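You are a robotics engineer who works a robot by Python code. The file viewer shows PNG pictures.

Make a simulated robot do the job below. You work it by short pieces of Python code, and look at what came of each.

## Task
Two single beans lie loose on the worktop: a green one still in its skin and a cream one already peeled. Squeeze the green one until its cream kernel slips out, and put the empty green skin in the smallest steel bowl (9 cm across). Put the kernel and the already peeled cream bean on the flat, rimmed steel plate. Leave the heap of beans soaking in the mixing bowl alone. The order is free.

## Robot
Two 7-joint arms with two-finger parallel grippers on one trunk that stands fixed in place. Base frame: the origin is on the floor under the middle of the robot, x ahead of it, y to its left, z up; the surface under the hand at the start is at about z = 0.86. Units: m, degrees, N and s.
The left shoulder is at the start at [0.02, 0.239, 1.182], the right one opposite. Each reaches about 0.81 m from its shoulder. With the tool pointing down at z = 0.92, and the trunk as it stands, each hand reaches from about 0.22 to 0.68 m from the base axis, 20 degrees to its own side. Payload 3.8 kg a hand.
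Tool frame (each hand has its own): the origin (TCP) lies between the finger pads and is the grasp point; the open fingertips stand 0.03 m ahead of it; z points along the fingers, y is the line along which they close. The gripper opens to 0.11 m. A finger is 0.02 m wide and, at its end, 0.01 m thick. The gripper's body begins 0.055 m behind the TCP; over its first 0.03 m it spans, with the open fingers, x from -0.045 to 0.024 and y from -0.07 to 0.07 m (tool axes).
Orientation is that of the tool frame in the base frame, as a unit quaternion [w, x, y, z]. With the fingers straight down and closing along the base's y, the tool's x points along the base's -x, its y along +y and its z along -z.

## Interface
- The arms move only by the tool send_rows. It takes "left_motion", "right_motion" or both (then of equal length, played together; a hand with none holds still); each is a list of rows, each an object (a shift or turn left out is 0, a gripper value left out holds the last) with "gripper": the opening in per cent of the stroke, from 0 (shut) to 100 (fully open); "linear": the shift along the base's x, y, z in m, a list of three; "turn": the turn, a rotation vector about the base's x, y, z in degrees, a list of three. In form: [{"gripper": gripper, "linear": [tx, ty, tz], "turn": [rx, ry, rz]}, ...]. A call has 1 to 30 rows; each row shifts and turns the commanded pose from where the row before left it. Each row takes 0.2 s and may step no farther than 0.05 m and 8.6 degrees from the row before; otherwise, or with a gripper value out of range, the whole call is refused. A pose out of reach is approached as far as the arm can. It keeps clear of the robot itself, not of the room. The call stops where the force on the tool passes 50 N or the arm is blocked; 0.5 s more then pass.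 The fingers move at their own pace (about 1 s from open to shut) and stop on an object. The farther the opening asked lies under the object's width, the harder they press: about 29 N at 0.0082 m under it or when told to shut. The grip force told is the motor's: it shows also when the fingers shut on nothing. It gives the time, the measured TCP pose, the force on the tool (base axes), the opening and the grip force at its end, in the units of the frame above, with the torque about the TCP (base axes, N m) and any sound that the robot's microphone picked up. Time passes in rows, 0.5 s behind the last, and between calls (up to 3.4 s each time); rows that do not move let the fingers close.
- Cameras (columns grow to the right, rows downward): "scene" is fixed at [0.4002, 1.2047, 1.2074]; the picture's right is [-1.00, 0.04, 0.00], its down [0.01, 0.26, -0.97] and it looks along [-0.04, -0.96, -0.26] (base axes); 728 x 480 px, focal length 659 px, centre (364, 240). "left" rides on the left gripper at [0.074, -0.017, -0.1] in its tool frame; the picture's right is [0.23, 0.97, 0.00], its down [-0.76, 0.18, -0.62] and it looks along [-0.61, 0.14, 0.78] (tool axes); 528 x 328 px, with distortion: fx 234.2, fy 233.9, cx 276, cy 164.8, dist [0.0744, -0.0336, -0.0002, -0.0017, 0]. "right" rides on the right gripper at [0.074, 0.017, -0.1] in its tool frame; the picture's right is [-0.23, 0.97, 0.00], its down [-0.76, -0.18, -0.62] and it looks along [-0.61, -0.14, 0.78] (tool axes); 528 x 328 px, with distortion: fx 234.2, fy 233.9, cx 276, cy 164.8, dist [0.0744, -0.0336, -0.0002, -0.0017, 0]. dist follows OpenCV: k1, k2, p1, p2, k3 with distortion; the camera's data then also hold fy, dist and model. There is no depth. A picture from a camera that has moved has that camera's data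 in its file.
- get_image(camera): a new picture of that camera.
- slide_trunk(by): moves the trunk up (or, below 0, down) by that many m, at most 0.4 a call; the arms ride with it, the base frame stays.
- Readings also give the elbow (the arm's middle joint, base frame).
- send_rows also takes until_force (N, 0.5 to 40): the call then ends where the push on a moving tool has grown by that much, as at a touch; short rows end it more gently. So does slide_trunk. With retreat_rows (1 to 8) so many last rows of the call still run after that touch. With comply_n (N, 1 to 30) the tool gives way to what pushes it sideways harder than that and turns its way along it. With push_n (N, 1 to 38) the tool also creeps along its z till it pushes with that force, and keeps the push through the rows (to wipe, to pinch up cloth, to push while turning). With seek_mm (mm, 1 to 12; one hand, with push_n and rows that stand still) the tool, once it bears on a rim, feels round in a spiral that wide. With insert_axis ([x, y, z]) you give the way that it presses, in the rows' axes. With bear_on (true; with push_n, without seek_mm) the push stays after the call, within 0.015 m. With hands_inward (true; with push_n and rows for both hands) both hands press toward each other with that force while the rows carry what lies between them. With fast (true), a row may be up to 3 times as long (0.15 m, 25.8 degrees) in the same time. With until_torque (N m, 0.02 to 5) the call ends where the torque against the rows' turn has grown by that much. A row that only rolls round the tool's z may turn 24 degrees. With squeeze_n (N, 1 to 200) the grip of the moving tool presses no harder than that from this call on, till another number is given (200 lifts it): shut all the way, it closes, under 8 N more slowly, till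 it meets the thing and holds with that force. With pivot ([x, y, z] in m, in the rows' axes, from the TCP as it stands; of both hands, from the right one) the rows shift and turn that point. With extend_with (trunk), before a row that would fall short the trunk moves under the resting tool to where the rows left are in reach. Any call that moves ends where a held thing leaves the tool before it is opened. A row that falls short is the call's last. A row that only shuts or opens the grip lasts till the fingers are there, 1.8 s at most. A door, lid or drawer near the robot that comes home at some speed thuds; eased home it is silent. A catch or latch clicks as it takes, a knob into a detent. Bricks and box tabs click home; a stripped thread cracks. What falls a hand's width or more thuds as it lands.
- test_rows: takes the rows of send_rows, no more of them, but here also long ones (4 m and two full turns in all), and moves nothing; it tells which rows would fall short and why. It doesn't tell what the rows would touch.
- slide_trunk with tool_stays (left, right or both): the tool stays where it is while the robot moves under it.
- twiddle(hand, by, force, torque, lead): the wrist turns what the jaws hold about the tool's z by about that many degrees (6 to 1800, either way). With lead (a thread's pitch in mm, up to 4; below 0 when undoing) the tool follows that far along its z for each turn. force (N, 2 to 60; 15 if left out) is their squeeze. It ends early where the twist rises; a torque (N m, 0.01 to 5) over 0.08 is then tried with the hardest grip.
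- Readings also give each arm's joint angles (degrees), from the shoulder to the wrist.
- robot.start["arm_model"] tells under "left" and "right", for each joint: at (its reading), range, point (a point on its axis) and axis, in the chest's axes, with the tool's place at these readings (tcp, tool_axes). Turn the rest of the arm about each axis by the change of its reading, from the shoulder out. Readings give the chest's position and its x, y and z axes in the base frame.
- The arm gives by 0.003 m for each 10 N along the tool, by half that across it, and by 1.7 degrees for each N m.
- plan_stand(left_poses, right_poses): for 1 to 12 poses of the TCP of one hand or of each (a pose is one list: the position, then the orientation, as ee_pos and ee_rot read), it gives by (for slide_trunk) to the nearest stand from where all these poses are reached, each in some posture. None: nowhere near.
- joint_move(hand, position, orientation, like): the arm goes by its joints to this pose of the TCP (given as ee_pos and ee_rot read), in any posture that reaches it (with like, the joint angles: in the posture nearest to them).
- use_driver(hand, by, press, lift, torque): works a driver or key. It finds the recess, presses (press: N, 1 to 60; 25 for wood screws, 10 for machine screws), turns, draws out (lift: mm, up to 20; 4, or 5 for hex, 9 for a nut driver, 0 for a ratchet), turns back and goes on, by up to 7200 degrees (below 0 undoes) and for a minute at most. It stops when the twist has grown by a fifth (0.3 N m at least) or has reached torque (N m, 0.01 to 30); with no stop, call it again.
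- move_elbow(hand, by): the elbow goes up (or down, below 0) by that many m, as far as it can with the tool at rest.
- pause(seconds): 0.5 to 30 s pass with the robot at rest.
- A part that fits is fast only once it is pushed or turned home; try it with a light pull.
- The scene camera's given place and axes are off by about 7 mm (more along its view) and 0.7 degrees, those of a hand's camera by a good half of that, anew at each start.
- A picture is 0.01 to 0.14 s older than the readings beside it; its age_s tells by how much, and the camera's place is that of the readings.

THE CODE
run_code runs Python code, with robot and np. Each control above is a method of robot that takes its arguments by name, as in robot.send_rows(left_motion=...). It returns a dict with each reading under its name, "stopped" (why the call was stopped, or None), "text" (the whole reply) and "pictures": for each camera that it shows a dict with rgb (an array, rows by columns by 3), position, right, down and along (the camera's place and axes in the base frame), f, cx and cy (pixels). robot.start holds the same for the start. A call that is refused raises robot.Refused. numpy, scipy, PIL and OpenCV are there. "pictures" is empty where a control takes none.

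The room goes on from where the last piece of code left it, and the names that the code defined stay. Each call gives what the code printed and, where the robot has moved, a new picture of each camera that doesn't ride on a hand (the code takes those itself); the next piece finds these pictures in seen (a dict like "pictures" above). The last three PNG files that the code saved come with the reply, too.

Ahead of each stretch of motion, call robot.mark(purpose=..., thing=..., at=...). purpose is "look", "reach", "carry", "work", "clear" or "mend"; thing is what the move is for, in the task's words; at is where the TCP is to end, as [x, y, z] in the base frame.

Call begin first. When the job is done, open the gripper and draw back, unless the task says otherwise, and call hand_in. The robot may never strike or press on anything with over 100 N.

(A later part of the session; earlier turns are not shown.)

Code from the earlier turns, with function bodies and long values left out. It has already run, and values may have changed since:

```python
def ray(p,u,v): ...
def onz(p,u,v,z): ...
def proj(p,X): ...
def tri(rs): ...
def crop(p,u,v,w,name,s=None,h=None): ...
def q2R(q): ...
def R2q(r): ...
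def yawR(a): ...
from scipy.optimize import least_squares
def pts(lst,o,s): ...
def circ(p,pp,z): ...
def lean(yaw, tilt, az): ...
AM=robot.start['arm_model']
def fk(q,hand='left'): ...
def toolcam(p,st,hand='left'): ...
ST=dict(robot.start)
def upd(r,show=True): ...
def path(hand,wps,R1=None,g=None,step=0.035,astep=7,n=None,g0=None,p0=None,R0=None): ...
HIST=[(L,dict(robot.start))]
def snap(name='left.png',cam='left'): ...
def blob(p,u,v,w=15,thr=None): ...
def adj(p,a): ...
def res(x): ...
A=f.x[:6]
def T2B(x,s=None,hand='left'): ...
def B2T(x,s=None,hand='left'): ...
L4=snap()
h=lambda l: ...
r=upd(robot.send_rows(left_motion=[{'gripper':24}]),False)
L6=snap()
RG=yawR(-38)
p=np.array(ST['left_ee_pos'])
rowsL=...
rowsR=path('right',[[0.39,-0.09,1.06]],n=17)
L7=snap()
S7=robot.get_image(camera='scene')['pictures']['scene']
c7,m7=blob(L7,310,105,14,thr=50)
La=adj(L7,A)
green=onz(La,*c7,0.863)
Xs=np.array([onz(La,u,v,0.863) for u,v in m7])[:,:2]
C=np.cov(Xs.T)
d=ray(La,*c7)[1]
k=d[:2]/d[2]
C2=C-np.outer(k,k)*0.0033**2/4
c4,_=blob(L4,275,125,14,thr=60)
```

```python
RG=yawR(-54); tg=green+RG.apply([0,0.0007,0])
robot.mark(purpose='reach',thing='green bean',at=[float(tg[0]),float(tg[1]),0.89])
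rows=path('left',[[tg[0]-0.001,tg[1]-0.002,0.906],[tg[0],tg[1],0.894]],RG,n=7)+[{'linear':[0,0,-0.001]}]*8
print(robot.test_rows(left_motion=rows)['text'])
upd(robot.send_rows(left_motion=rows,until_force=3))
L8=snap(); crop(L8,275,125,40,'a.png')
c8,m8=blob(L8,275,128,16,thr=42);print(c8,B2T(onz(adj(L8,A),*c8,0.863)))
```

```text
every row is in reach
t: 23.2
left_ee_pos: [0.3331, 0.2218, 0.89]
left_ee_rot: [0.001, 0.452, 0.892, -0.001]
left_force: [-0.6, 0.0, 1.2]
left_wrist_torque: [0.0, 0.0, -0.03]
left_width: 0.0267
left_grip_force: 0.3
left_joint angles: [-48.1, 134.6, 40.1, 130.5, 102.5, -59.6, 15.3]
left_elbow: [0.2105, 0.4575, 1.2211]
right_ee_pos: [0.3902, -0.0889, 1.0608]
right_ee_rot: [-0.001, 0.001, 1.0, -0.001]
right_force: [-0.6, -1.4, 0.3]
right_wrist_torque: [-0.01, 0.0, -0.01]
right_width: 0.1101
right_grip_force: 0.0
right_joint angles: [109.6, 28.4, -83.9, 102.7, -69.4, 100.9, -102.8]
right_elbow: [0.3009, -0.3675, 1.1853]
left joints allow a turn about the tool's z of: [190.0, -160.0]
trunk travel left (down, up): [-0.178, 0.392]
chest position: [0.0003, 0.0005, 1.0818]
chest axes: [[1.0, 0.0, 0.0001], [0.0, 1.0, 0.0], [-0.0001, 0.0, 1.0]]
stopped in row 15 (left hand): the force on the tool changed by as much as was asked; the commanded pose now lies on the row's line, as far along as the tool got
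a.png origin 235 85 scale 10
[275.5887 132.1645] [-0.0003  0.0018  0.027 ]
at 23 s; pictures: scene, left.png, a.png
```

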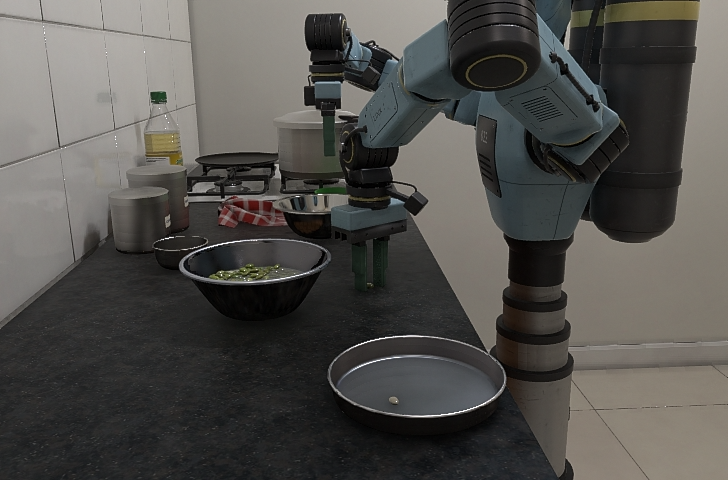

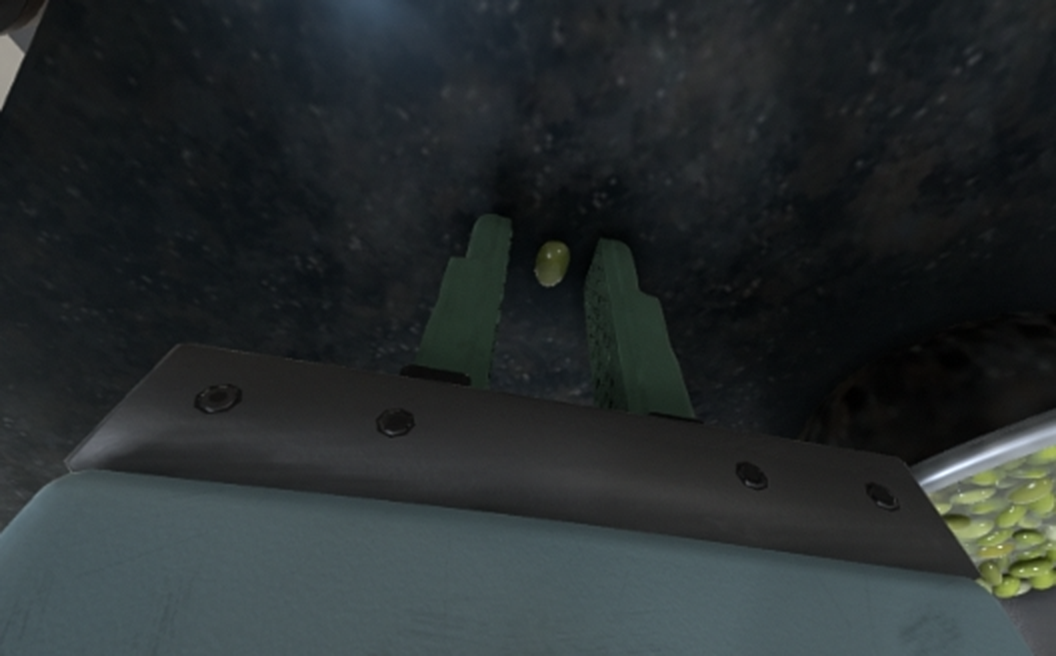

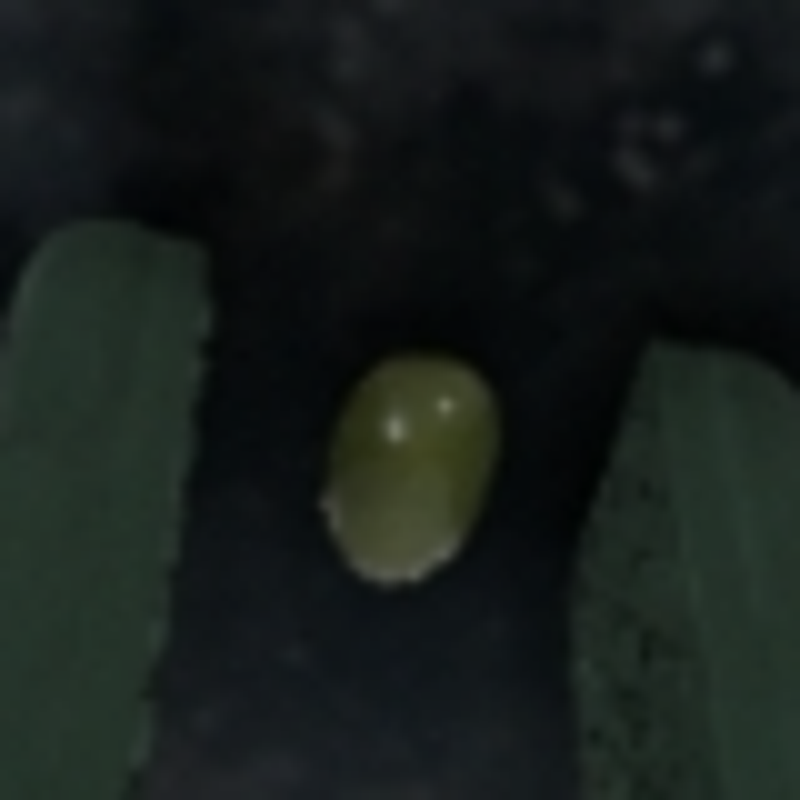

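```python
upd(robot.send_rows(left_motion=[{'linear':[0,0,0.0003]},{'gripper':0}],squeeze_n=2))
L9=snap(); crop(L9,275,125,40,'a.png')
p=np.array(ST['left_ee_pos'])
for yw in (-54,-35,-20):
  rows=path('left',[p+[0,0.003,0.03],[0.322,0.31,0.955],[0.308,0.47,0.955],[0.299,0.535,0.93],[0.298,0.543,0.897]],yawR(yw),n=18)
  print(robot.test_rows(left_motion=rows)['text'])
```

```text
t: 24.7
left_ee_pos: [0.333, 0.2213, 0.89]
left_ee_rot: [0.001, 0.452, 0.892, 0.0]
left_force: [0.4, 0.2, -0.3]
left_wrist_torque: [0.03, -0.01, 0.02]
left_width: 0.0088
left_grip_force: 5.0
left_joint angles: [-48.1, 134.7, 40.2, 130.5, 102.5, -59.6, 15.4]
left_elbow: [0.2135, 0.4551, 1.2271]
right_ee_pos: [0.3903, -0.0889, 1.0608]
right_ee_rot: [-0.001, 0.001, 1.0, -0.001]
right_force: [0.1, -0.5, -0.1]
right_wrist_torque: [0.0, 0.02, 0.01]
right_width: 0.1101
right_grip_force: 0.0
right_joint angles: [109.6, 28.4, -83.9, 102.7, -69.4, 100.9, -102.8]
right_elbow: [0.3009, -0.3675, 1.1853]
left joints allow a turn about the tool's z of: [190.0, -160.0]
trunk travel left (down, up): [-0.178, 0.392]
chest position: [0.0004, 0.0005, 1.0818]
chest axes: [[1.0, 0.0, 0.0], [0.0, 1.0, 0.0], [0.0, 0.0, 1.0]]
a.png origin 235 85 scale 10
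every row is in reach
every row is in reach
every row is in reach
at 25 s; pictures: scene, left.png, a.png
```

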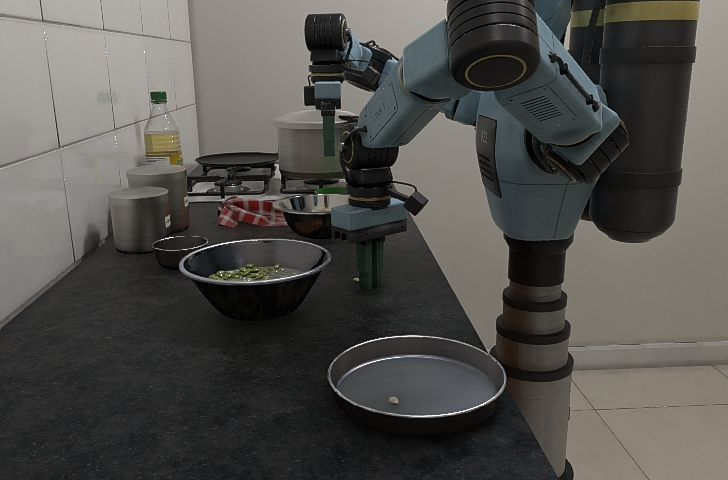

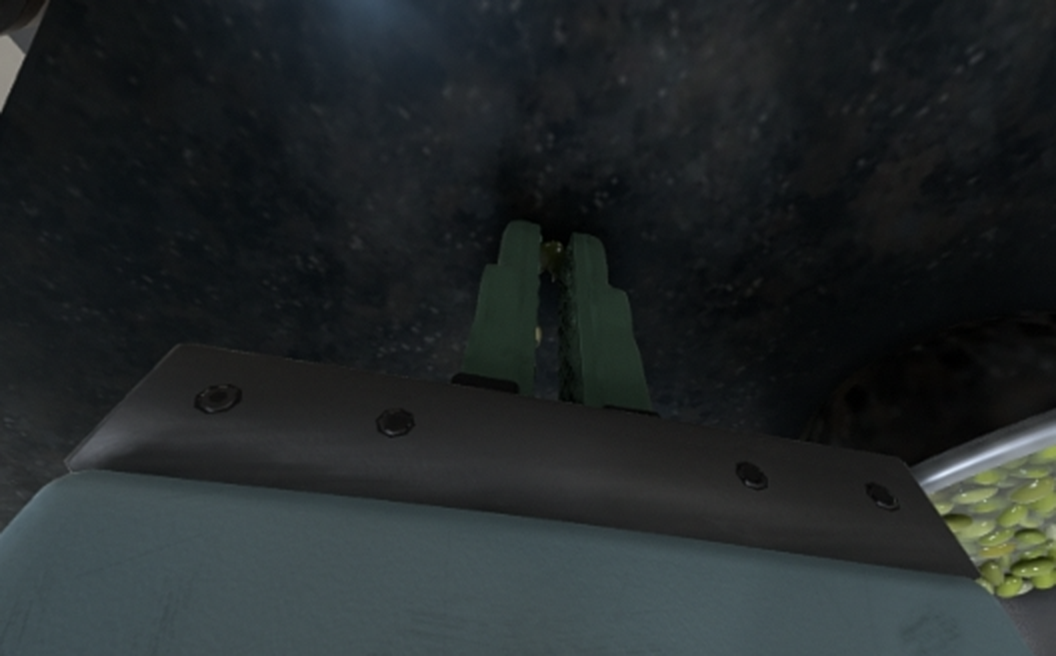

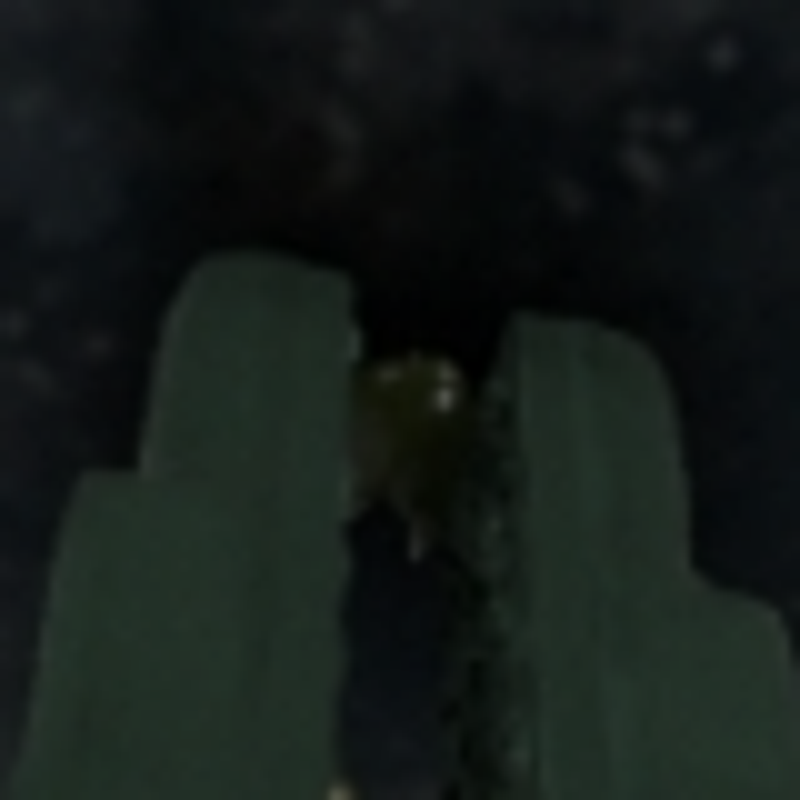

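```python
L10=snap(); crop(L10,272,145,40,'a.png'); S10=robot.get_image(camera='scene')['pictures']['scene'];crop(S10,362,278,25,'b.png')
print(onz(adj(L10,A),266,167,0.8625))
bowl=np.array([0.653,0.075,0.875])
p=np.array(ST['left_ee_pos'])
for t in (18,20,22,25):
    RB=lean(-18,t,-15); tB=bowl-RB.apply([0,0,0.027])
    rows=path('left',[p+[0.002,-0.002,0.03],[0.43,0.15,0.965],[0.57,0.093,0.965],tB+[-0.008,0.002,0.045],tB],RB,n=18)
    print(t,tB,robot.test_rows(left_motion=rows)['text'])
```

```text
a.png origin 232 105 scale 10
b.png origin 337 253 scale 16
[0.3522 0.198  0.8625]
18 [0.6449 0.0772 0.9007] left hand would fall short: row 9, 10, 11, 12, 13, 14, 15, 16, 17 (row 9: joint 1, 2 at its end (1 is at the shoulder); short by 0.009 m and 1.0 degrees; another posture of the arm reaches the last pose; with extend_with the robot looks for a place from which the rows are in reach)
20 [0.6441 0.0774 0.9004] left hand would fall short: row 9, 10, 11, 12, 13, 14, 15, 16, 17 (row 9: joint 1, 2 at its end (1 is at the shoulder); short by 0.005 m and 0.0 degrees; another posture of the arm reaches the last pose; with extend_with the robot looks for a place from which the rows are in reach)
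22 [0.6432 0.0776 0.9   ] left hand would fall short: row 10, 11, 12, 13, 14, 15, 16, 17 (row 10: joint 1, 2 at its end (1 is at the shoulder); short by 0.031 m and 3.0 degrees; another posture of the arm reaches the last pose; with extend_with the robot looks for a place from which the rows are in reach)
25 [0.642  0.078  0.8995] left hand would fall short: row 10, 11, 12, 13, 14, 15, 16, 17 (row 10: joint 1, 2 at its end (1 is at the shoulder); short by 0.025 m and 2.0 degrees; another posture of the arm reaches the last pose; with extend_with the robot looks for a place from which the rows are in reach)
at 25 s; pictures: scene, left.png, a.png, b.png
```

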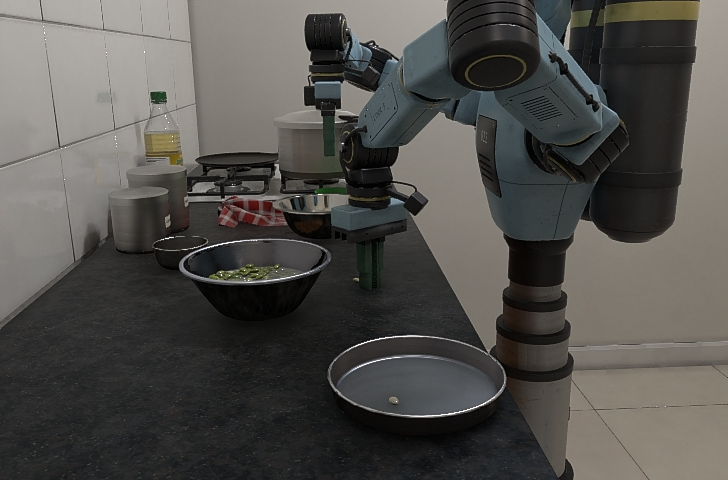

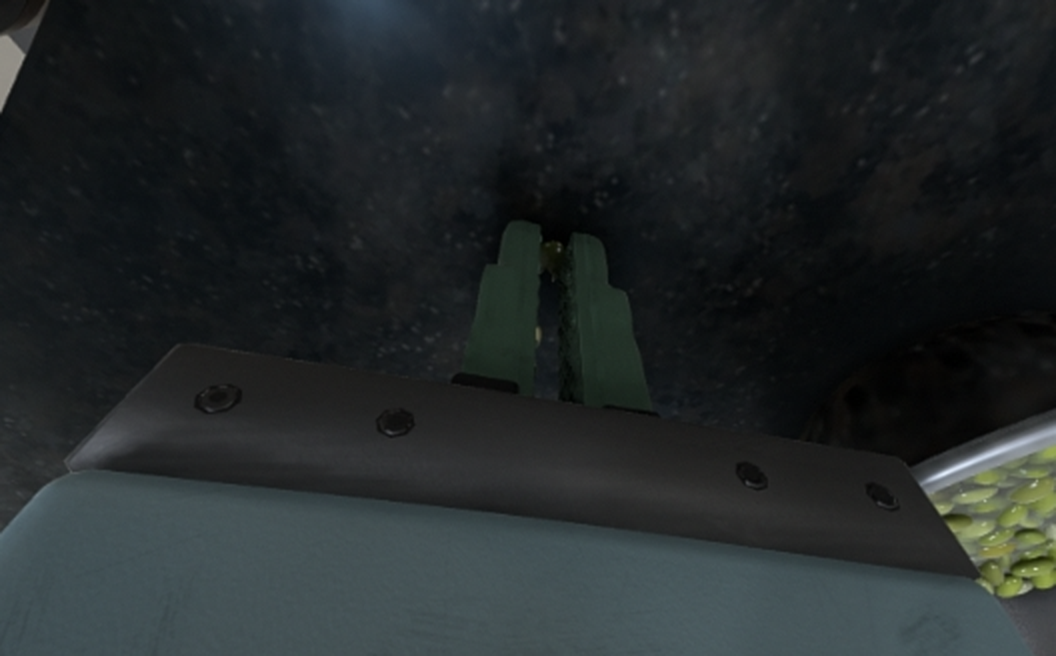

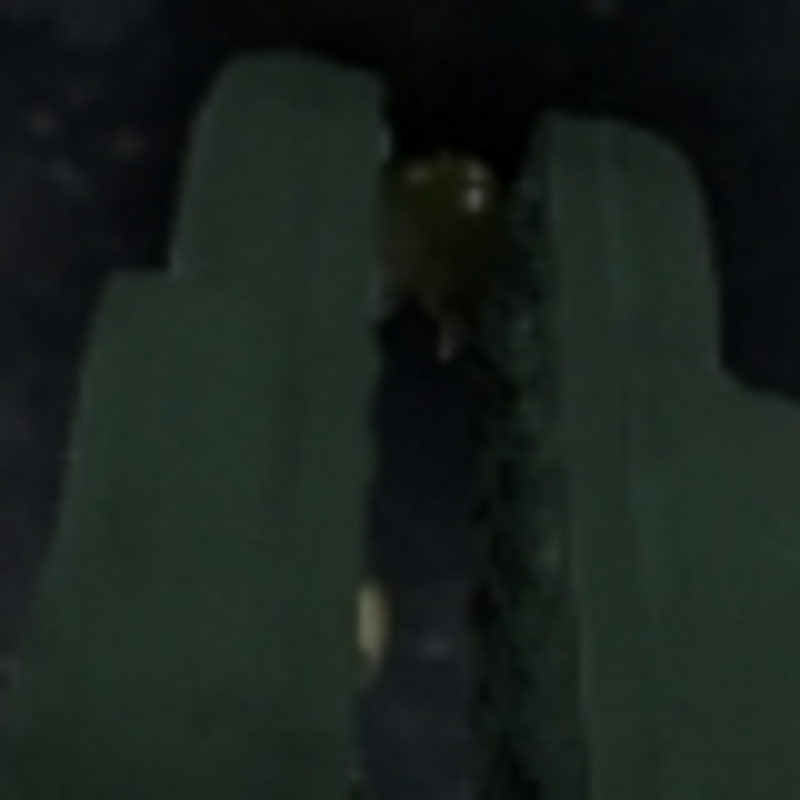

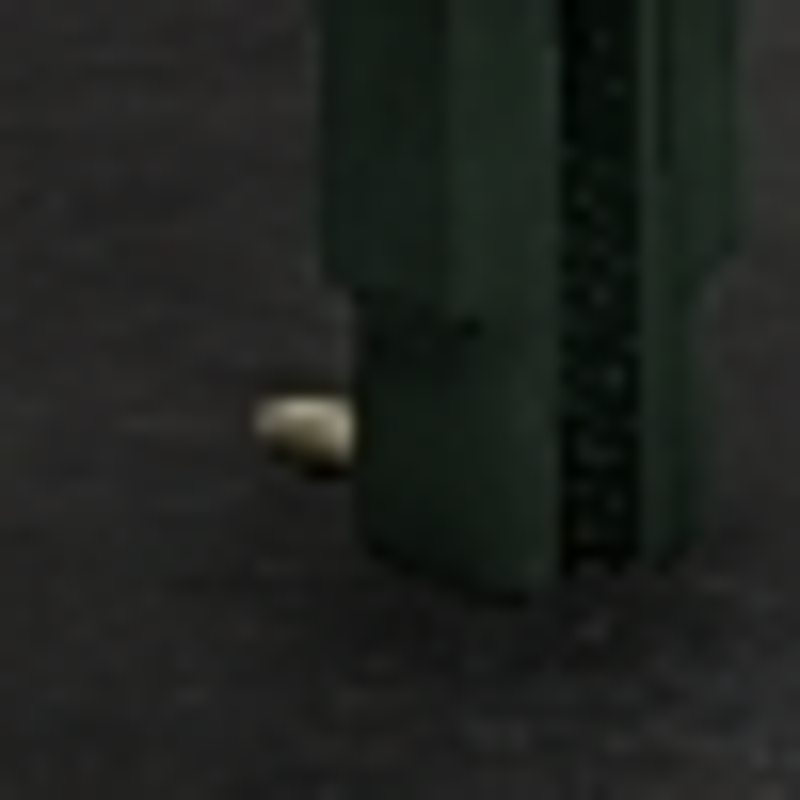

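```python
chest=np.array(ST['chest position']); rng=np.array(AM['left']['range'])
def ik(pos,Rr,q0,wq=0.0003):
    def r_(q):
        x,Rq,_=fk(q); return np.r_[(x+chest-pos)*10,(Rq*Rr.inv()).as_rotvec()*2,(q-q0)*wq]
    q0=np.array(q0,float)
    f=least_squares(r_,np.clip(q0,rng[:,0]+4,rng[:,1]-4),bounds=(rng[:,0]+3,rng[:,1]-3)); return f.x,np.linalg.norm(f.fun[:6])
def sim(qa,qb,show=False):
    X=[];T=[];E=[]
    for u in np.linspace(0,1,15):
        x,Rq,P_=fk(qa+(qb-qa)*u);X.append(x+chest);T.append(np.degrees(np.arccos(-Rq.apply([0,0,1])[2].clip(-1,1))));E.append(P_[3]+chest)
    X=np.array(X);d=X[-1]-X[0];t=np.clip((X-X[0])@d/(d@d),0,1);dev=np.linalg.norm(X-X[0]-t[:,None]*d,axis=1)
    if show: print(np.c_[X,T,np.array(E)].round(3))
    return dev.max().round(3),X[:,2].min().round(3),X[:,2].max().round(3),round(max(T)),np.linalg.norm(np.diff(X,axis=0),axis=1).sum().round(2)
qn=np.array(ST['left_joint angles'])
for sp in ([0.333,0.221,1.0],[0.31,0.30,1.0]):
  qa,e=ik(np.array(sp),yawR(-45),qn);print('start',sp,qa.round(),e)
  for ep in ([0.61,0.085,1.0],[0.50,0.14,1.02]):
    for q3 in (-140,-110,-80,-50,-20):
        qb,e=ik(np.array(ep),lean(-18,25,-15),[90,10,q3,50,-q3,-70,0]);print(ep,qb.round(),round(e,4),sim(qa,qb))
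```

```text
start [0.333, 0.221, 1.0] [-35. 133.  47. 127. 120. -73.  16.] 7.557854625770795e-05
[0.61, 0.085, 1.0] [ 127.    8. -140.   72.  130.  -47.   26.] 0.0004 (np.float64(0.179), np.float64(0.901), np.float64(1.019), 59, np.float64(0.72))
[0.61, 0.085, 1.0] [ 111.   18. -110.   72.   98.  -65.   35.] 0.0003 (np.float64(0.219), np.float64(0.904), np.float64(1.028), 44, np.float64(0.71))
[0.61, 0.085, 1.0] [ 95.  20. -81.  72.  76. -81.  34.] 0.0002 (np.float64(0.251), np.float64(0.904), np.float64(1.034), 35, np.float64(0.76))
[0.61, 0.085, 1.0] [ 80.  14. -54.  72.  54. -97.  27.] 0.0002 (np.float64(0.283), np.float64(0.896), np.float64(1.042), 30, np.float64(0.83))
[0.61, 0.085, 1.0] [  69.    1.  -28.   72.   27. -108.   13.] 0.0002 (np.float64(0.321), np.float64(0.88), np.float64(1.053), 29, np.float64(0.92))
[0.5, 0.14, 1.02] [ 144.   21. -144.  105.  119.  -41.   40.] 0.0006 (np.float64(0.137), np.float64(0.975), np.float64(1.022), 55, np.float64(0.57))
[0.5, 0.14, 1.02] [ 116.   38. -104.  105.   91.  -71.   50.] 0.0004 (np.float64(0.175), np.float64(0.967), np.float64(1.027), 36, np.float64(0.51))
[0.5, 0.14, 1.02] [ 96.  38. -78. 105.  79. -88.  48.] 0.0003 (np.float64(0.191), np.float64(0.96), np.float64(1.029), 28, np.float64(0.54))
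[0.5, 0.14, 1.02] [  76.   31.  -51.  105.   65. -107.   42.] 0.0003 (np.float64(0.208), np.float64(0.948), np.float64(1.03), 25, np.float64(0.58))
[0.5, 0.14, 1.02] [  72.   27.  -44.  105.   60. -112.   39.] 0.0003 (np.float64(0.214), np.float64(0.943), np.float64(1.03), 25, np.float64(0.6))
start [0.31, 0.3, 1.0] [-27. 115.  41. 130. 114. -84.   8.] 0.00012721324805547413
[0.61, 0.085, 1.0] [ 127.    8. -140.   72.  130.  -47.   26.] 0.0004 (np.float64(0.14), np.float64(0.903), np.float64(1.0), 58, np.float64(0.62))
[0.61, 0.085, 1.0] [ 111.   18. -110.   72.   98.  -65.   35.] 0.0003 (np.float64(0.134), np.float64(0.904), np.float64(1.002), 43, np.float64(0.58))
[0.61, 0.085, 1.0] [ 95.  20. -81.  72.  76. -81.  34.] 0.0002 (np.float64(0.168), np.float64(0.902), np.float64(1.005), 34, np.float64(0.61))
[0.61, 0.085, 1.0] [ 80.  14. -54.  72.  54. -97.  27.] 0.0002 (np.float64(0.2), np.float64(0.894), np.float64(1.008), 29, np.float64(0.68))
[0.61, 0.085, 1.0] [  69.    1.  -28.   72.   27. -108.   13.] 0.0002 (np.float64(0.239), np.float64(0.882), np.float64(1.015), 28, np.float64(0.76))
[0.5, 0.14, 1.02] [ 144.   21. -144.  105.  119.  -41.   40.] 0.0006 (np.float64(0.126), np.float64(0.966), np.float64(1.02), 52, np.float64(0.49))
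[0.5, 0.14, 1.02] [ 116.   38. -104.  105.   91.  -71.   50.] 0.0004 (np.float64(0.085), np.float64(0.959), np.float64(1.02), 34, np.float64(0.4))
[0.5, 0.14, 1.02] [ 96.  38. -78. 105.  79. -88.  48.] 0.0003 (np.float64(0.104), np.float64(0.953), np.float64(1.02), 27, np.float64(0.42))
[0.5, 0.14, 1.02] [  76.   31.  -51.  105.   65. -107.   42.] 0.0003 (np.float64(0.124), np.float64(0.942), np.float64(1.02), 25, np.float64(0.47))
[0.5, 0.14, 1.02] [  72.   27.  -44.  105.   60. -112.   39.] 0.0003 (np.float64(0.131), np.float64(0.937), np.float64(1.02), 25, np.float64(0.48))
at 25 s; pictures: none, as the robot has not moved
```

```python
for sp in ([0.32,0.24,1.02],[0.30,0.26,1.02],[0.333,0.221,1.02]):
  qa,e=ik(np.array(sp),yawR(-45),qn);print('start',sp,qa.round(),e)
  for ep,t in (([0.40,0.18,1.02],10),([0.45,0.16,1.02],15),([0.50,0.14,1.02],20)):
    for q3 in (-110,-80):
        qb,e=ik(np.array(ep),lean(-30,t,-15),[90,10,q3,50,-q3,-70,0]);print(ep,qb.round(),round(e,4),[float(a) for a in sim(qa,qb)])
qa,_=ik(np.array([0.32,0.24,1.02]),yawR(-45),qn)
qb,_=ik(np.array([0.45,0.16,1.02]),lean(-30,15,-15),[90,10,-100,50,100,-70,0]);print(qb);sim(qa,qb,True)
RB=lean(-18,25,-15); tB=bowl-RB.apply([0,0,0.027]); print(ik(tB,RB,qb))
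```

```text
start [0.32, 0.24, 1.02] [-31. 128.  47. 128. 121. -78.  14.] 8.719131267014349e-05
[0.4, 0.18, 1.02] [ 122.   47. -105.  117.  105.  -82.   38.] 0.0003 [0.123, 0.992, 1.037, 32.0, 0.35]
[0.4, 0.18, 1.02] [102.  47. -81. 117.  97. -97.  41.] 0.0003 [0.133, 0.986, 1.037, 25.0, 0.37]
[0.45, 0.16, 1.02] [ 120.   41. -105.  110.  101.  -78.   36.] 0.0003 [0.133, 0.984, 1.037, 34.0, 0.41]
[0.45, 0.16, 1.02] [100.  42. -80. 110.  90. -94.  38.] 0.0003 [0.147, 0.977, 1.038, 27.0, 0.44]
[0.5, 0.14, 1.02] [ 118.   36. -106.  101.   97.  -73.   34.] 0.0003 [0.147, 0.973, 1.037, 37.0, 0.47]
[0.5, 0.14, 1.02] [ 98.  37. -80. 101.  84. -90.  34.] 0.0003 [0.166, 0.966, 1.039, 29.0, 0.51]
start [0.3, 0.26, 1.02] [-27. 122.  45. 132. 120. -81.  14.] 0.0001005121661630474
[0.4, 0.18, 1.02] [ 122.   47. -105.  117.  105.  -82.   38.] 0.0003 [0.089, 0.992, 1.029, 31.0, 0.31]
[0.4, 0.18, 1.02] [102.  47. -81. 117.  97. -97.  41.] 0.0003 [0.101, 0.986, 1.03, 24.0, 0.33]
[0.45, 0.16, 1.02] [ 120.   41. -105.  110.  101.  -78.   36.] 0.0003 [0.1, 0.985, 1.029, 34.0, 0.36]
[0.45, 0.16, 1.02] [100.  42. -80. 110.  90. -94.  38.] 0.0003 [0.116, 0.978, 1.03, 27.0, 0.39]
[0.5, 0.14, 1.02] [ 118.   36. -106.  101.   97.  -73.   34.] 0.0003 [0.116, 0.976, 1.029, 37.0, 0.43]
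[0.5, 0.14, 1.02] [ 98.  37. -80. 101.  84. -90.  34.] 0.0003 [0.137, 0.968, 1.031, 29.0, 0.46]
start [0.333, 0.221, 1.02] [-33. 132.  49. 125. 122. -76.  15.] 8.831467462536407e-05
[0.4, 0.18, 1.02] [ 122.   47. -105.  117.  105.  -82.   38.] 0.0003 [0.154, 0.992, 1.044, 32.0, 0.4]
[0.4, 0.18, 1.02] [102.  47. -81. 117.  97. -97.  41.] 0.0003 [0.162, 0.986, 1.044, 25.0, 0.41]
[0.45, 0.16, 1.02] [ 120.   41. -105.  110.  101.  -78.   36.] 0.0003 [0.164, 0.983, 1.045, 35.0, 0.45]
[0.45, 0.16, 1.02] [100.  42. -80. 110.  90. -94.  38.] 0.0003 [0.176, 0.977, 1.045, 27.0, 0.48]
[0.5, 0.14, 1.02] [ 118.   36. -106.  101.   97.  -73.   34.] 0.0003 [0.177, 0.972, 1.045, 37.0, 0.52]
[0.5, 0.14, 1.02] [ 98.  37. -80. 101.  84. -90.  34.] 0.0003 [0.195, 0.965, 1.047, 29.0, 0.55]
[112.9395  42.2698 -96.6096 109.5363  97.0995 -83.5296  37.129 ]
[[ 0.32   0.24   1.02   0.001  0.148  0.48   1.257]
 [ 0.329  0.286  1.032  4.118  0.107  0.504  1.247]
 [ 0.332  0.325  1.037  8.306  0.073  0.524  1.227]
 [ 0.333  0.354  1.035 12.72   0.049  0.54   1.198]
 [ 0.335  0.372  1.026 17.304  0.035  0.552  1.164]
 [ 0.341  0.377  1.013 21.824  0.034  0.559  1.129]
 [ 0.352  0.37   1.    25.921  0.045  0.562  1.096]
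 [ 0.367  0.351  0.989 29.177  0.067  0.559  1.07 ]
 [ 0.383  0.323  0.983 31.164  0.097  0.553  1.052]
 [ 0.399  0.289  0.981 31.514  0.132  0.541  1.045]
 [ 0.412  0.253  0.984 29.988  0.168  0.526  1.051]
 [ 0.423  0.219  0.99  26.566  0.202  0.507  1.069]
 [ 0.432  0.19   0.998 21.618  0.23   0.485  1.098]
 [ 0.44   0.17   1.007 16.482  0.25   0.461  1.135]
 [ 0.45   0.16   1.02  14.995  0.26   0.434  1.179]]
(array([  94.9283,   14.6493, -101.7712,   62.0455,   84.7919,  -62.049 ,
         32.7707]), np.float64(0.0002741330818624185))
at 25 s; pictures: none, as the robot has not moved
```

```python
robot.mark(purpose='carry',thing='empty green skin',at=[float(a) for a in tB])
p=np.array(ST['left_ee_pos'])
rows=path('left',[p+[0,0,0.03],[0.315,0.245,1.03]],yawR(-45),n=7)
print(robot.test_rows(left_motion=rows)['text'])
upd(robot.send_rows(left_motion=rows))
L11=snap(); crop(L11,280,105,50,'a.png'); S11=robot.get_image(camera='scene')['pictures']['scene'];crop(S11,362,278,25,'b.png')
```

```text
every row is in reach
t: 26.7
left_ee_pos: [0.315, 0.2454, 1.0292]
left_ee_rot: [0.001, 0.386, 0.922, -0.003]
left_force: [1.1, 0.2, -0.7]
left_wrist_torque: [0.02, -0.03, -0.01]
left_width: 0.0075
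left_grip_force: 23.2
left_joint angles: [-28.2, 126.8, 46.5, 127.8, 122.9, -79.5, 12.3]
left_elbow: [0.1399, 0.4847, 1.2569]
right_ee_pos: [0.3904, -0.0891, 1.0606]
right_ee_rot: [-0.001, 0.001, 1.0, -0.001]
right_force: [0.4, 1.5, 0.2]
right_wrist_torque: [0.01, 0.01, -0.02]
right_width: 0.1101
right_grip_force: 0.0
right_joint angles: [109.6, 28.4, -83.9, 102.7, -69.4, 100.9, -102.8]
right_elbow: [0.3009, -0.3675, 1.1853]
left joints allow a turn about the tool's z of: [190.0, -170.0]
trunk travel left (down, up): [-0.178, 0.392]
chest position: [0.0004, 0.0003, 1.0816]
chest axes: [[1.0, 0.0, 0.0], [0.0, 1.0, 0.0002], [0.0, -0.0002, 1.0]]
a.png origin 230 55 scale 8
b.png origin 337 253 scale 16
at 27 s; pictures: scene, left.png, a.png, b.png
```

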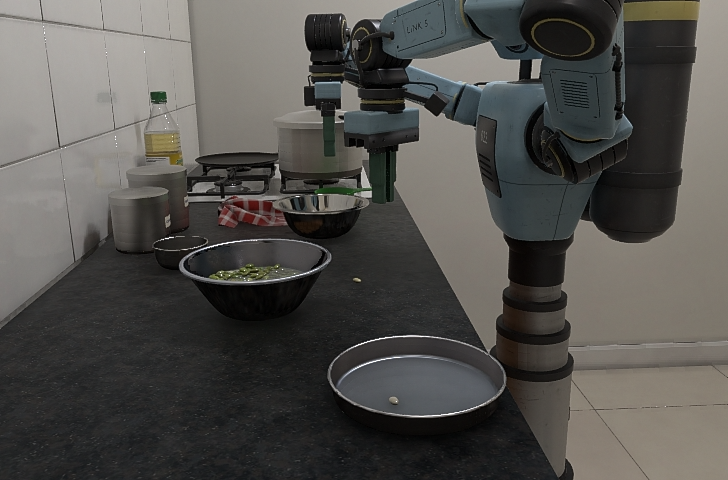

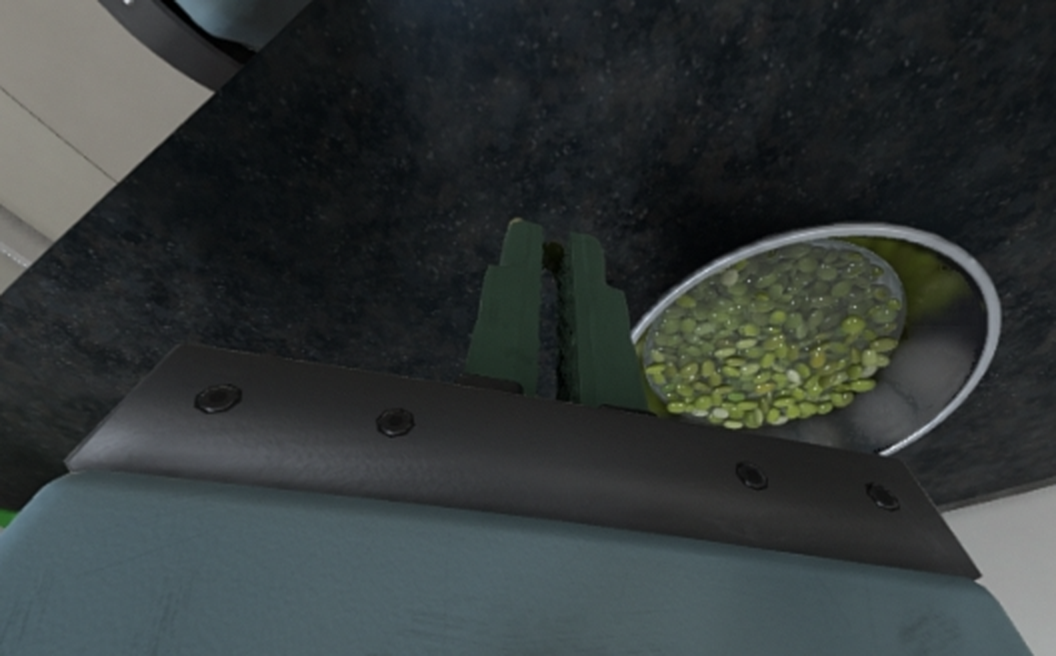

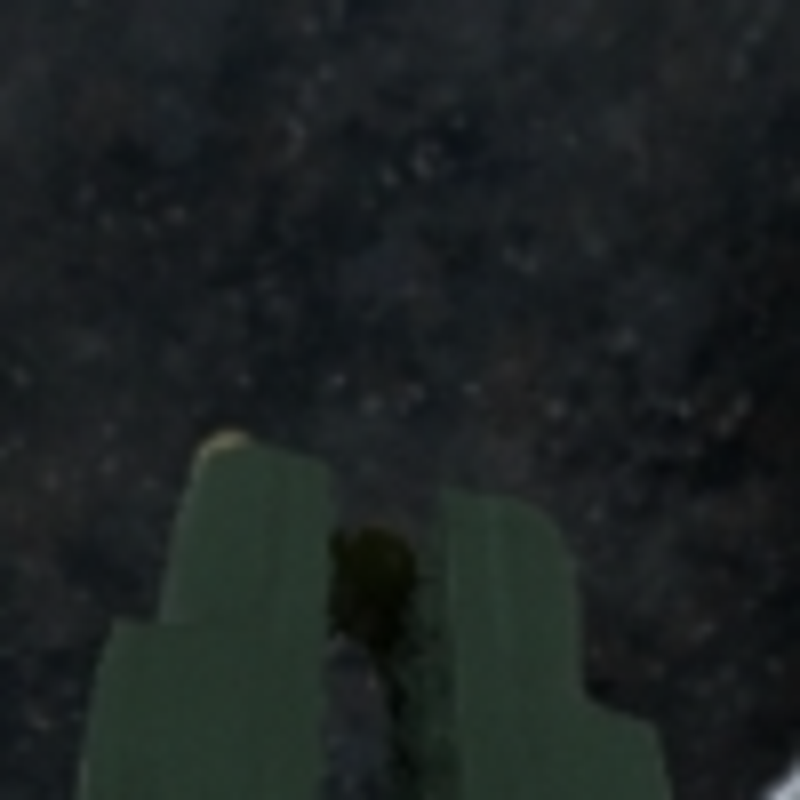

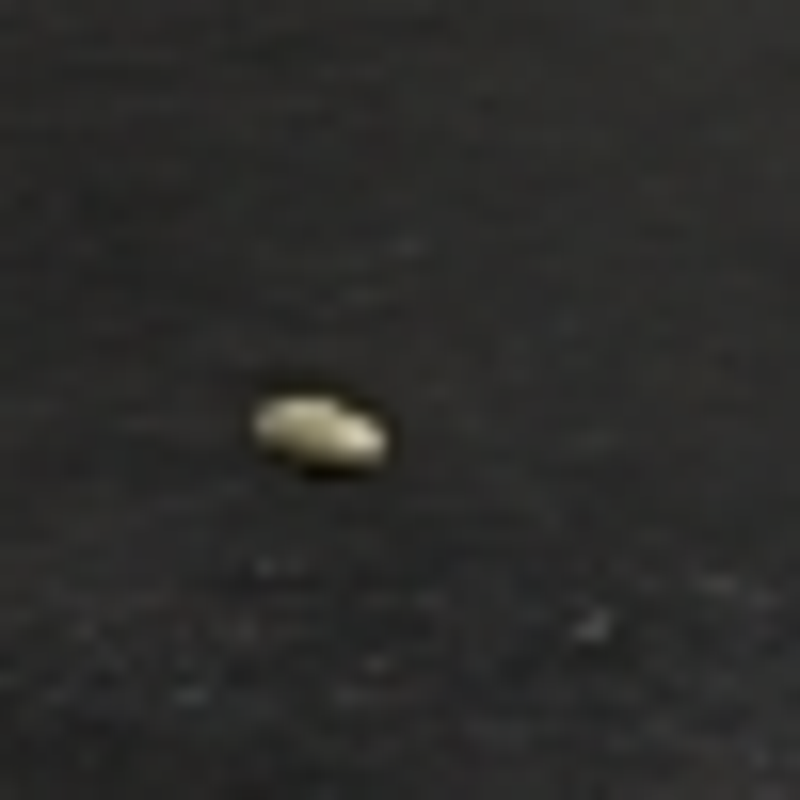

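```python
Re=lean(-30,15,-15); ep=np.array([0.44,0.16,1.03])
qb,_=ik(ep,Re,[90,10,-100,50,100,-70,0]);print(qb,sim(np.array(ST['left_joint angles']),qb))
upd(robot.joint_move(hand='left',position=[float(a) for a in ep],orientation=[float(a) for a in R2q(Re)],like=[float(a) for a in qb]))
L12=snap(); crop(L12,280,125,40,'a.png')
for t in (18,20,22,25):
    RB=lean(-18,t,-15); tB=bowl-RB.apply([0,0,0.027])
    rows=path('left',[[0.58,0.097,0.99],tB+[-0.01,0.003,0.045],tB],RB,n=12)
    print(t,tB,robot.test_rows(left_motion=rows)['text'])
```

```text
[114.2289  42.8488 -95.8811 111.0385  98.3795 -84.6036  38.1106] (np.float64(0.128), np.float64(0.993), np.float64(1.046), 32, np.float64(0.4))
Traceback (most recent call last):
  File "code24", line 4, in <module>
    upd(robot.joint_move(hand='left',position=[float(a) for a in ep],orientation=[float(a) for a in R2q(Re)],like=[float(a) for a in qb]))
        ~~~~~~~~~~~~~~~~^^^^^^^^^^^^^^^^^^^^^^^^^^^^^^^^^^^^^^^^^^^^^^^^^^^^^^^^^^^^^^^^^^^^^^^^^^^^^^^^^^^^^^^^^^^^^^^^^^^^^^^^^^^^^^^^^
Refused: it found no way there; nothing moved
at 27 s; pictures: scene
```

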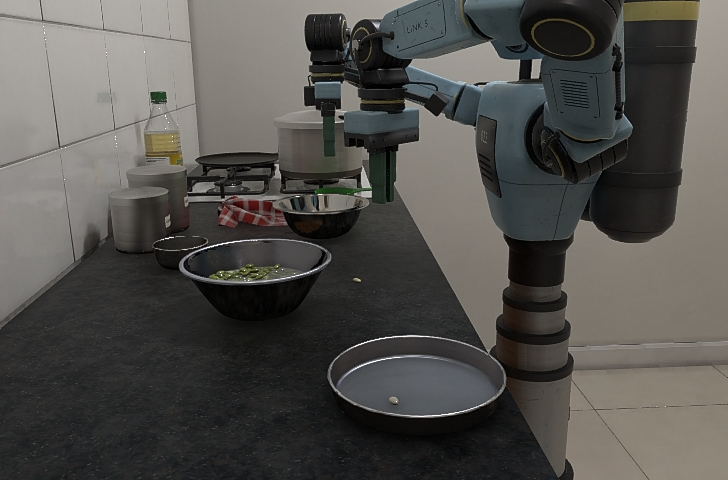

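```python
qa=np.array(ST['left_joint angles']);cands=[]
for ep,t in (([0.44,0.16,1.03],15),([0.42,0.18,1.03],5),([0.39,0.20,1.03],0),([0.48,0.15,1.04],10)):
  for yw in (-30,-45):
    for q3 in (-80,-60,-110):
        Re=lean(yw,t,-15);qb,e=ik(np.array(ep),Re,[90,10,q3,50,-q3,-70,0]);s=sim(qa,qb)
        if e<0.005 and s[1]>0.985 and s[0]<0.17: cands.append((ep,Re,qb,s))
done=False
for ep,Re,qb,s in cands:
    print(ep,qb.round(),[float(a) for a in s])
    try:
        upd(robot.joint_move(hand='left',position=ep,orientation=[float(a) for a in R2q(Re)],like=[float(a) for a in qb]));done=True;break
    except robot.Refused as e: print(e)
if done:
  L12=snap(); crop(L12,280,125,40,'a.png')
  for t in (18,20,22,25):
    RB=lean(-18,t,-15); tB=bowl-RB.apply([0,0,0.027])
    rows=path('left',[[0.58,0.097,0.99],tB+[-0.01,0.003,0.045],tB],RB,n=12)
    print(t,tB,robot.test_rows(left_motion=rows)['text'])
```

```text
[0.44, 0.16, 1.03] [101.  42. -80. 111.  92. -95.  39.] [0.136, 0.988, 1.046, 27.0, 0.41]
it found no way there; nothing moved
[0.44, 0.16, 1.03] [ 121.   42. -105.  111.  102.  -79.   37.] [0.123, 0.996, 1.045, 34.0, 0.39]
it found no way there; nothing moved
[0.44, 0.16, 1.03] [101.  42. -79. 111.  92. -95.  24.] [0.136, 0.988, 1.046, 27.0, 0.41]
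it found no way there; nothing moved
[0.44, 0.16, 1.03] [ 120.   42. -103.  111.  101.  -80.   22.] [0.123, 0.995, 1.045, 34.0, 0.39]
it found no way there; nothing moved
[0.42, 0.18, 1.03] [ 103.   43.  -82.  108.  101. -100.   37.] [0.134, 0.989, 1.047, 27.0, 0.39]
it found no way there; nothing moved
[0.42, 0.18, 1.03] [ 123.   42. -106.  108.  111.  -85.   32.] [0.121, 0.995, 1.046, 34.0, 0.37]
it found no way there; nothing moved
[0.42, 0.18, 1.03] [ 102.   43.  -81.  108.  100. -101.   22.] [0.135, 0.989, 1.047, 27.0, 0.39]
it found no way there; nothing moved
[0.42, 0.18, 1.03] [ 121.   43. -104.  108.  110.  -87.   18.] [0.123, 0.995, 1.046, 34.0, 0.37]
it found no way there; nothing moved
[0.39, 0.2, 1.03] [ 104.   47.  -82.  112.  106. -103.   37.] [0.129, 0.994, 1.047, 26.0, 0.35]
it found no way there; nothing moved
[0.39, 0.2, 1.03] [  93.   45.  -68.  112.  101. -112.   40.] [0.134, 0.991, 1.047, 23.0, 0.37]
it found no way there; nothing moved
[0.39, 0.2, 1.03] [ 124.   46. -107.  112.  114.  -89.   32.] [0.118, 0.998, 1.046, 33.0, 0.34]
it found no way there; nothing moved
[0.39, 0.2, 1.03] [ 103.   47.  -81.  112.  106. -104.   23.] [0.13, 0.994, 1.047, 26.0, 0.35]
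it found no way there; nothing moved
[0.39, 0.2, 1.03] [  92.   45.  -67.  112.  101. -112.   25.] [0.135, 0.991, 1.047, 23.0, 0.37]
it found no way there; nothing moved
[0.39, 0.2, 1.03] [ 122.   46. -104.  112.  114.  -91.   18.] [0.119, 0.997, 1.046, 32.0, 0.34]
it found no way there; nothing moved
[0.48, 0.15, 1.04] [ 121.   34. -107.   96.  108.  -82.   29.] [0.136, 0.988, 1.048, 39.0, 0.45]
it found no way there; nothing moved
[0.48, 0.15, 1.04] [ 120.   34. -105.   96.  107.  -83.   14.] [0.137, 0.988, 1.048, 38.0, 0.45]
it found no way there; nothing moved
at 27 s; pictures: scene
```

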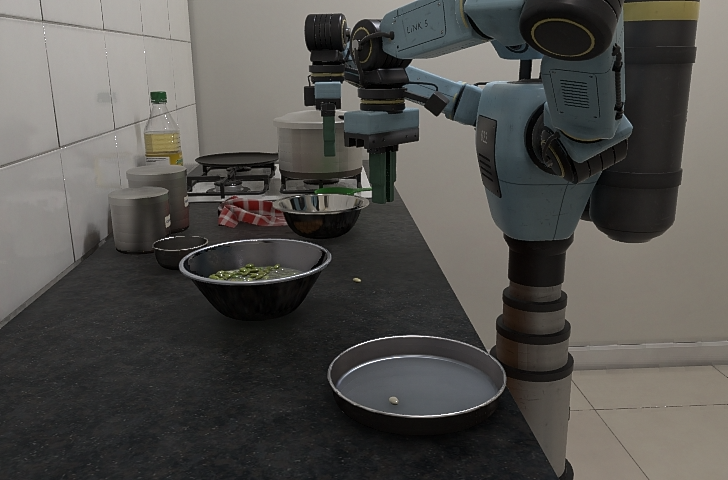

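```python
import time
t0=time.time()
for via in ([0.30,0.32,1.0],[0.25,0.38,0.98],[0.25,0.45,0.96],[0.22,0.36,0.95],[0.22,0.5,1.0]):
    RB=lean(-18,25,-15); tB=bowl-RB.apply([0,0,0.027])
    rows=path('left',[via,[0.42,0.24,1.01],[0.58,0.097,0.99],tB+[-0.01,0.003,0.045],tB],RB,n=28)
    print(via,robot.test_rows(left_motion=rows)['text'][:230])
for t,az in ((40,-42),(50,-42),(60,-42),(70,-42)):
    RB=lean(az,t,az); tB=np.array([0.645,0.085,0.90])-RB.apply([0,0,0.027])
    rows=path('left',[[0.52,0.19,1.0],tB],RB,n=16)
    print(t,robot.test_rows(left_motion=rows)['text'][:230],ik(tB,RB,[-60,140,40,40,120,-30,10]))
print(time.time()-t0)
```

```text
[0.3, 0.32, 1.0] left hand would fall short: row 18, 19, 20, 21, 22, 23, 24, 25, 27 (row 18: joint 1, 2 at its end (1 is at the shoulder); short by 0.02 m and 1.0 degrees; another posture of the arm reaches the last pose; with extend_with the robo
[0.25, 0.38, 0.98] left hand would fall short: row 20, 21, 22, 23, 24, 25, 26, 27 (row 20: joint 1, 2 at its end (1 is at the shoulder); short by 0.024 m and 1.0 degrees; another posture of the arm reaches the last pose; with extend_with the robot l
[0.25, 0.45, 0.96] left hand would fall short: row 21, 22, 23, 24, 25, 26, 27, 28 (row 21: joint 1, 2 at its end (1 is at the shoulder); short by 0.024 m and 1.0 degrees; another posture of the arm reaches the last pose; with extend_with the robot l
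[0.22, 0.36, 0.95] left hand would fall short: row 5, 6, 7, 19, 20, 21, 22, 23, 24, 25, 27 (row 5: joint 4 at its end (1 is at the shoulder); short by 0.009 m and 0.0 degrees; another posture of the arm reaches the last pose; with extend_with the ro
[0.22, 0.5, 1.0] left hand would fall short: row 21, 22, 23, 24, 25, 26, 27, 28 (row 21: joint 1, 2 at its end (1 is at the shoulder); short by 0.004 m and 0.0 degrees; another posture of the arm reaches the last pose; with extend_with the robot l
40 left hand would fall short: row 13, 14, 15, 16 (row 13: joint 1, 2 at its end (1 is at the shoulder); short by 0.018 m and 2.0 degrees; another posture of the arm reaches the last pose; with extend_with the robot looks for a place (array([-63.    , 144.    ,  49.2307,  95.1733, 100.4598, -19.5558,
        13.4632]), np.float64(0.7053626223652426))
50 left hand would fall short: row 14, 15, 16 (row 14: joint 1, 2 at its end (1 is at the shoulder); short by 0.014 m and 2.0 degrees; another posture of the arm reaches the last pose; with extend_with the robot looks for a place fro (array([-63.    , 144.    ,  45.8471,  96.6809,  86.5309,  -9.9326,
        26.9697]), np.float64(0.5997318850459052))
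60 left hand would fall short: row 15, 16 (row 15: joint 1, 2 at its end (1 is at the shoulder); short by 0.022 m and 3.0 degrees; another posture of the arm reaches the last pose; with extend_with the robot looks for a place from wh (array([-63.    , 144.    ,  41.4738,  98.1898, 161.    ,   4.8754,
       -48.1688]), np.float64(0.5631632010443544))
70 left hand would fall short: row 15, 16 (row 15: joint 1, 2 at its end (1 is at the shoulder); short by 0.021 m and 3.0 degrees; another posture of the arm reaches the last pose; with extend_with the robot looks for a place from wh (array([-63.    , 144.    ,  38.2999, 100.1197, 131.9625,  14.0294,
       -19.7552]), np.float64(0.5995364969649422))
4.6597254276275635
at 27 s; pictures: scene
```

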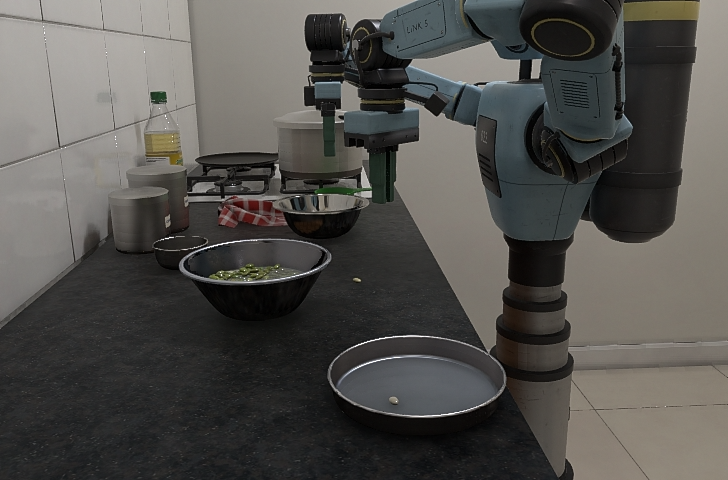

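```python
qb,_=ik(np.array([0.44,0.16,1.04]),lean(-30,15,-15),[90,10,-100,50,100,-70,0])
done=False
for u in (0.92,0.85,0.78,0.7,0.62,0.55):
    q=qa+(qb-qa)*u; x,Rq,_=fk(q); x=x+chest
    print(u,q.round(),x,[float(a) for a in sim(qa,q)])
    try:
        upd(robot.joint_move(hand='left',position=[float(a) for a in x],orientation=[float(a) for a in R2q(Rq)],like=[float(a) for a in q]));done=True;break
    except robot.Refused as e: print(e)
if done:
  L12=snap(); crop(L12,280,125,40,'a.png')
  for t in (20,25,30):
    RB=lean(-18,t,-15); tB=bowl-RB.apply([0,0,0.027])
    rows=path('left',[[0.58,0.115,0.99],tB+[-0.01,0.003,0.045],tB],RB,n=14)
    print(t,tB,robot.test_rows(left_motion=rows)['text'])
```

```text
0.92 [104.  49. -84. 112. 101. -85.  36.] [0.4304 0.1713 1.0258] [0.127, 0.998, 1.047, 32.0, 0.38]
it found no way there; nothing moved
0.85 [ 94.  55. -74. 113. 103. -85.  34.] [0.4231 0.1917 1.0165] [0.128, 0.998, 1.046, 32.0, 0.35]
it found no way there; nothing moved
0.78 [ 84.  61. -64. 114. 105. -84.  32.] [0.4152 0.2197 1.0086] [0.128, 0.998, 1.047, 32.0, 0.32]
it found no way there; nothing moved
0.7 [ 72.  68. -53. 115. 107. -84.  30.] [0.4036 0.2573 1.0016] [0.123, 0.998, 1.047, 32.0, 0.28]
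it found no way there; nothing moved
0.62 [ 61.  75. -42. 117. 108. -83.  28.] [0.3886 0.2959 0.9982] [0.099, 0.998, 1.047, 32.0, 0.24]
it found no way there; nothing moved
0.55 [ 51.  80. -32. 118. 110. -83.  26.] [0.3733 0.3267 0.9995] [0.07, 1.0, 1.047, 32.0, 0.21]
it found no way there; nothing moved
at 27 s; pictures: scene
```

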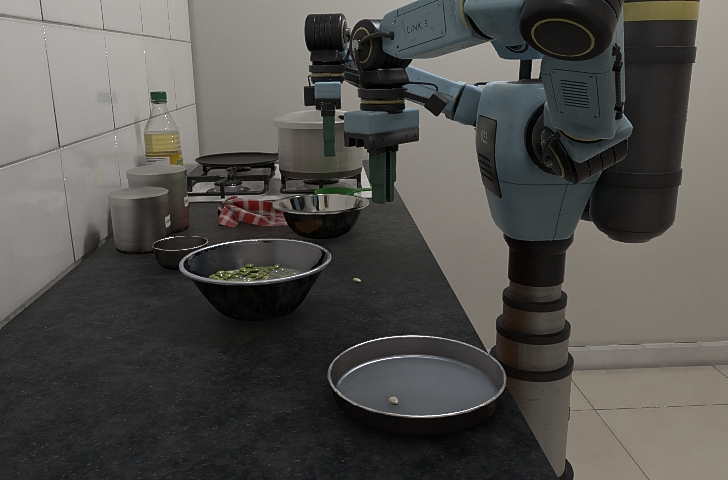

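```python
done=False
for u in (0.48,0.4,0.3,0.2):
    q=qa+(qb-qa)*u; x,Rq,_=fk(q); x=x+chest
    print(u,q.round(),x,[float(a) for a in sim(qa,q)])
    try:
        upd(robot.joint_move(hand='left',position=[float(a) for a in x],orientation=[float(a) for a in R2q(Rq)],like=[float(a) for a in q]));done=True;break
    except robot.Refused as e: print(e)
if done:
  L12=snap(); crop(L12,280,125,40,'a.png')
  for t in (20,25,30):
    RB=lean(-18,t,-15); tB=bowl-RB.apply([0,0,0.027])
    rows=path('left',[[0.58,0.115,0.99],tB+[-0.01,0.003,0.045],tB],RB,n=16)
    print(t,tB,robot.test_rows(left_motion=rows)['text'])
```

```text
0.48 [ 41.  86. -22. 119. 112. -82.  24.] [0.3579 0.3512 1.0054] [0.047, 1.005, 1.047, 29.0, 0.18]
it found no way there; nothing moved
0.4 [ 29.  93. -10. 121. 114. -82.  22.] [0.3427 0.3684 1.0167] [0.028, 1.017, 1.047, 25.0, 0.15]
t: 29.2
left_ee_pos: [0.3423, 0.3682, 1.0173]
left_ee_rot: [0.132, 0.079, 0.973, -0.174]
left_force: [0.9, 0.5, 0.2]
left_wrist_torque: [0.03, 0.01, -0.02]
left_width: 0.0075
left_grip_force: 23.8
left_joint angles: [26.0, 92.8, -6.6, 120.5, 113.4, -82.6, 22.8]
left_elbow: [0.041, 0.5619, 1.1048]
right_ee_pos: [0.3904, -0.089, 1.0608]
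right_ee_rot: [-0.001, 0.001, 1.0, -0.001]
right_force: [-0.3, -0.2, 0.6]
right_wrist_torque: [0.0, 0.01, 0.01]
right_width: 0.1101
right_grip_force: 0.1
right_joint angles: [109.7, 28.4, -83.8, 102.6, -69.3, 100.9, -102.8]
right_elbow: [0.3009, -0.3675, 1.1853]
trunk travel left (down, up): [-0.178, 0.392]
chest position: [0.0002, 0.0008, 1.08]
chest axes: [[1.0, 0.0, 0.0], [0.0, 1.0, 0.0001], [0.0, -0.0001, 1.0]]
a.png origin 240 85 scale 10
20 [0.6441 0.0774 0.9004] every row is in reach
25 [0.642  0.078  0.8995] every row is in reach
30 [0.64   0.0785 0.8984] every row is in reach
at 29 s; pictures: scene, left.png, a.png
```

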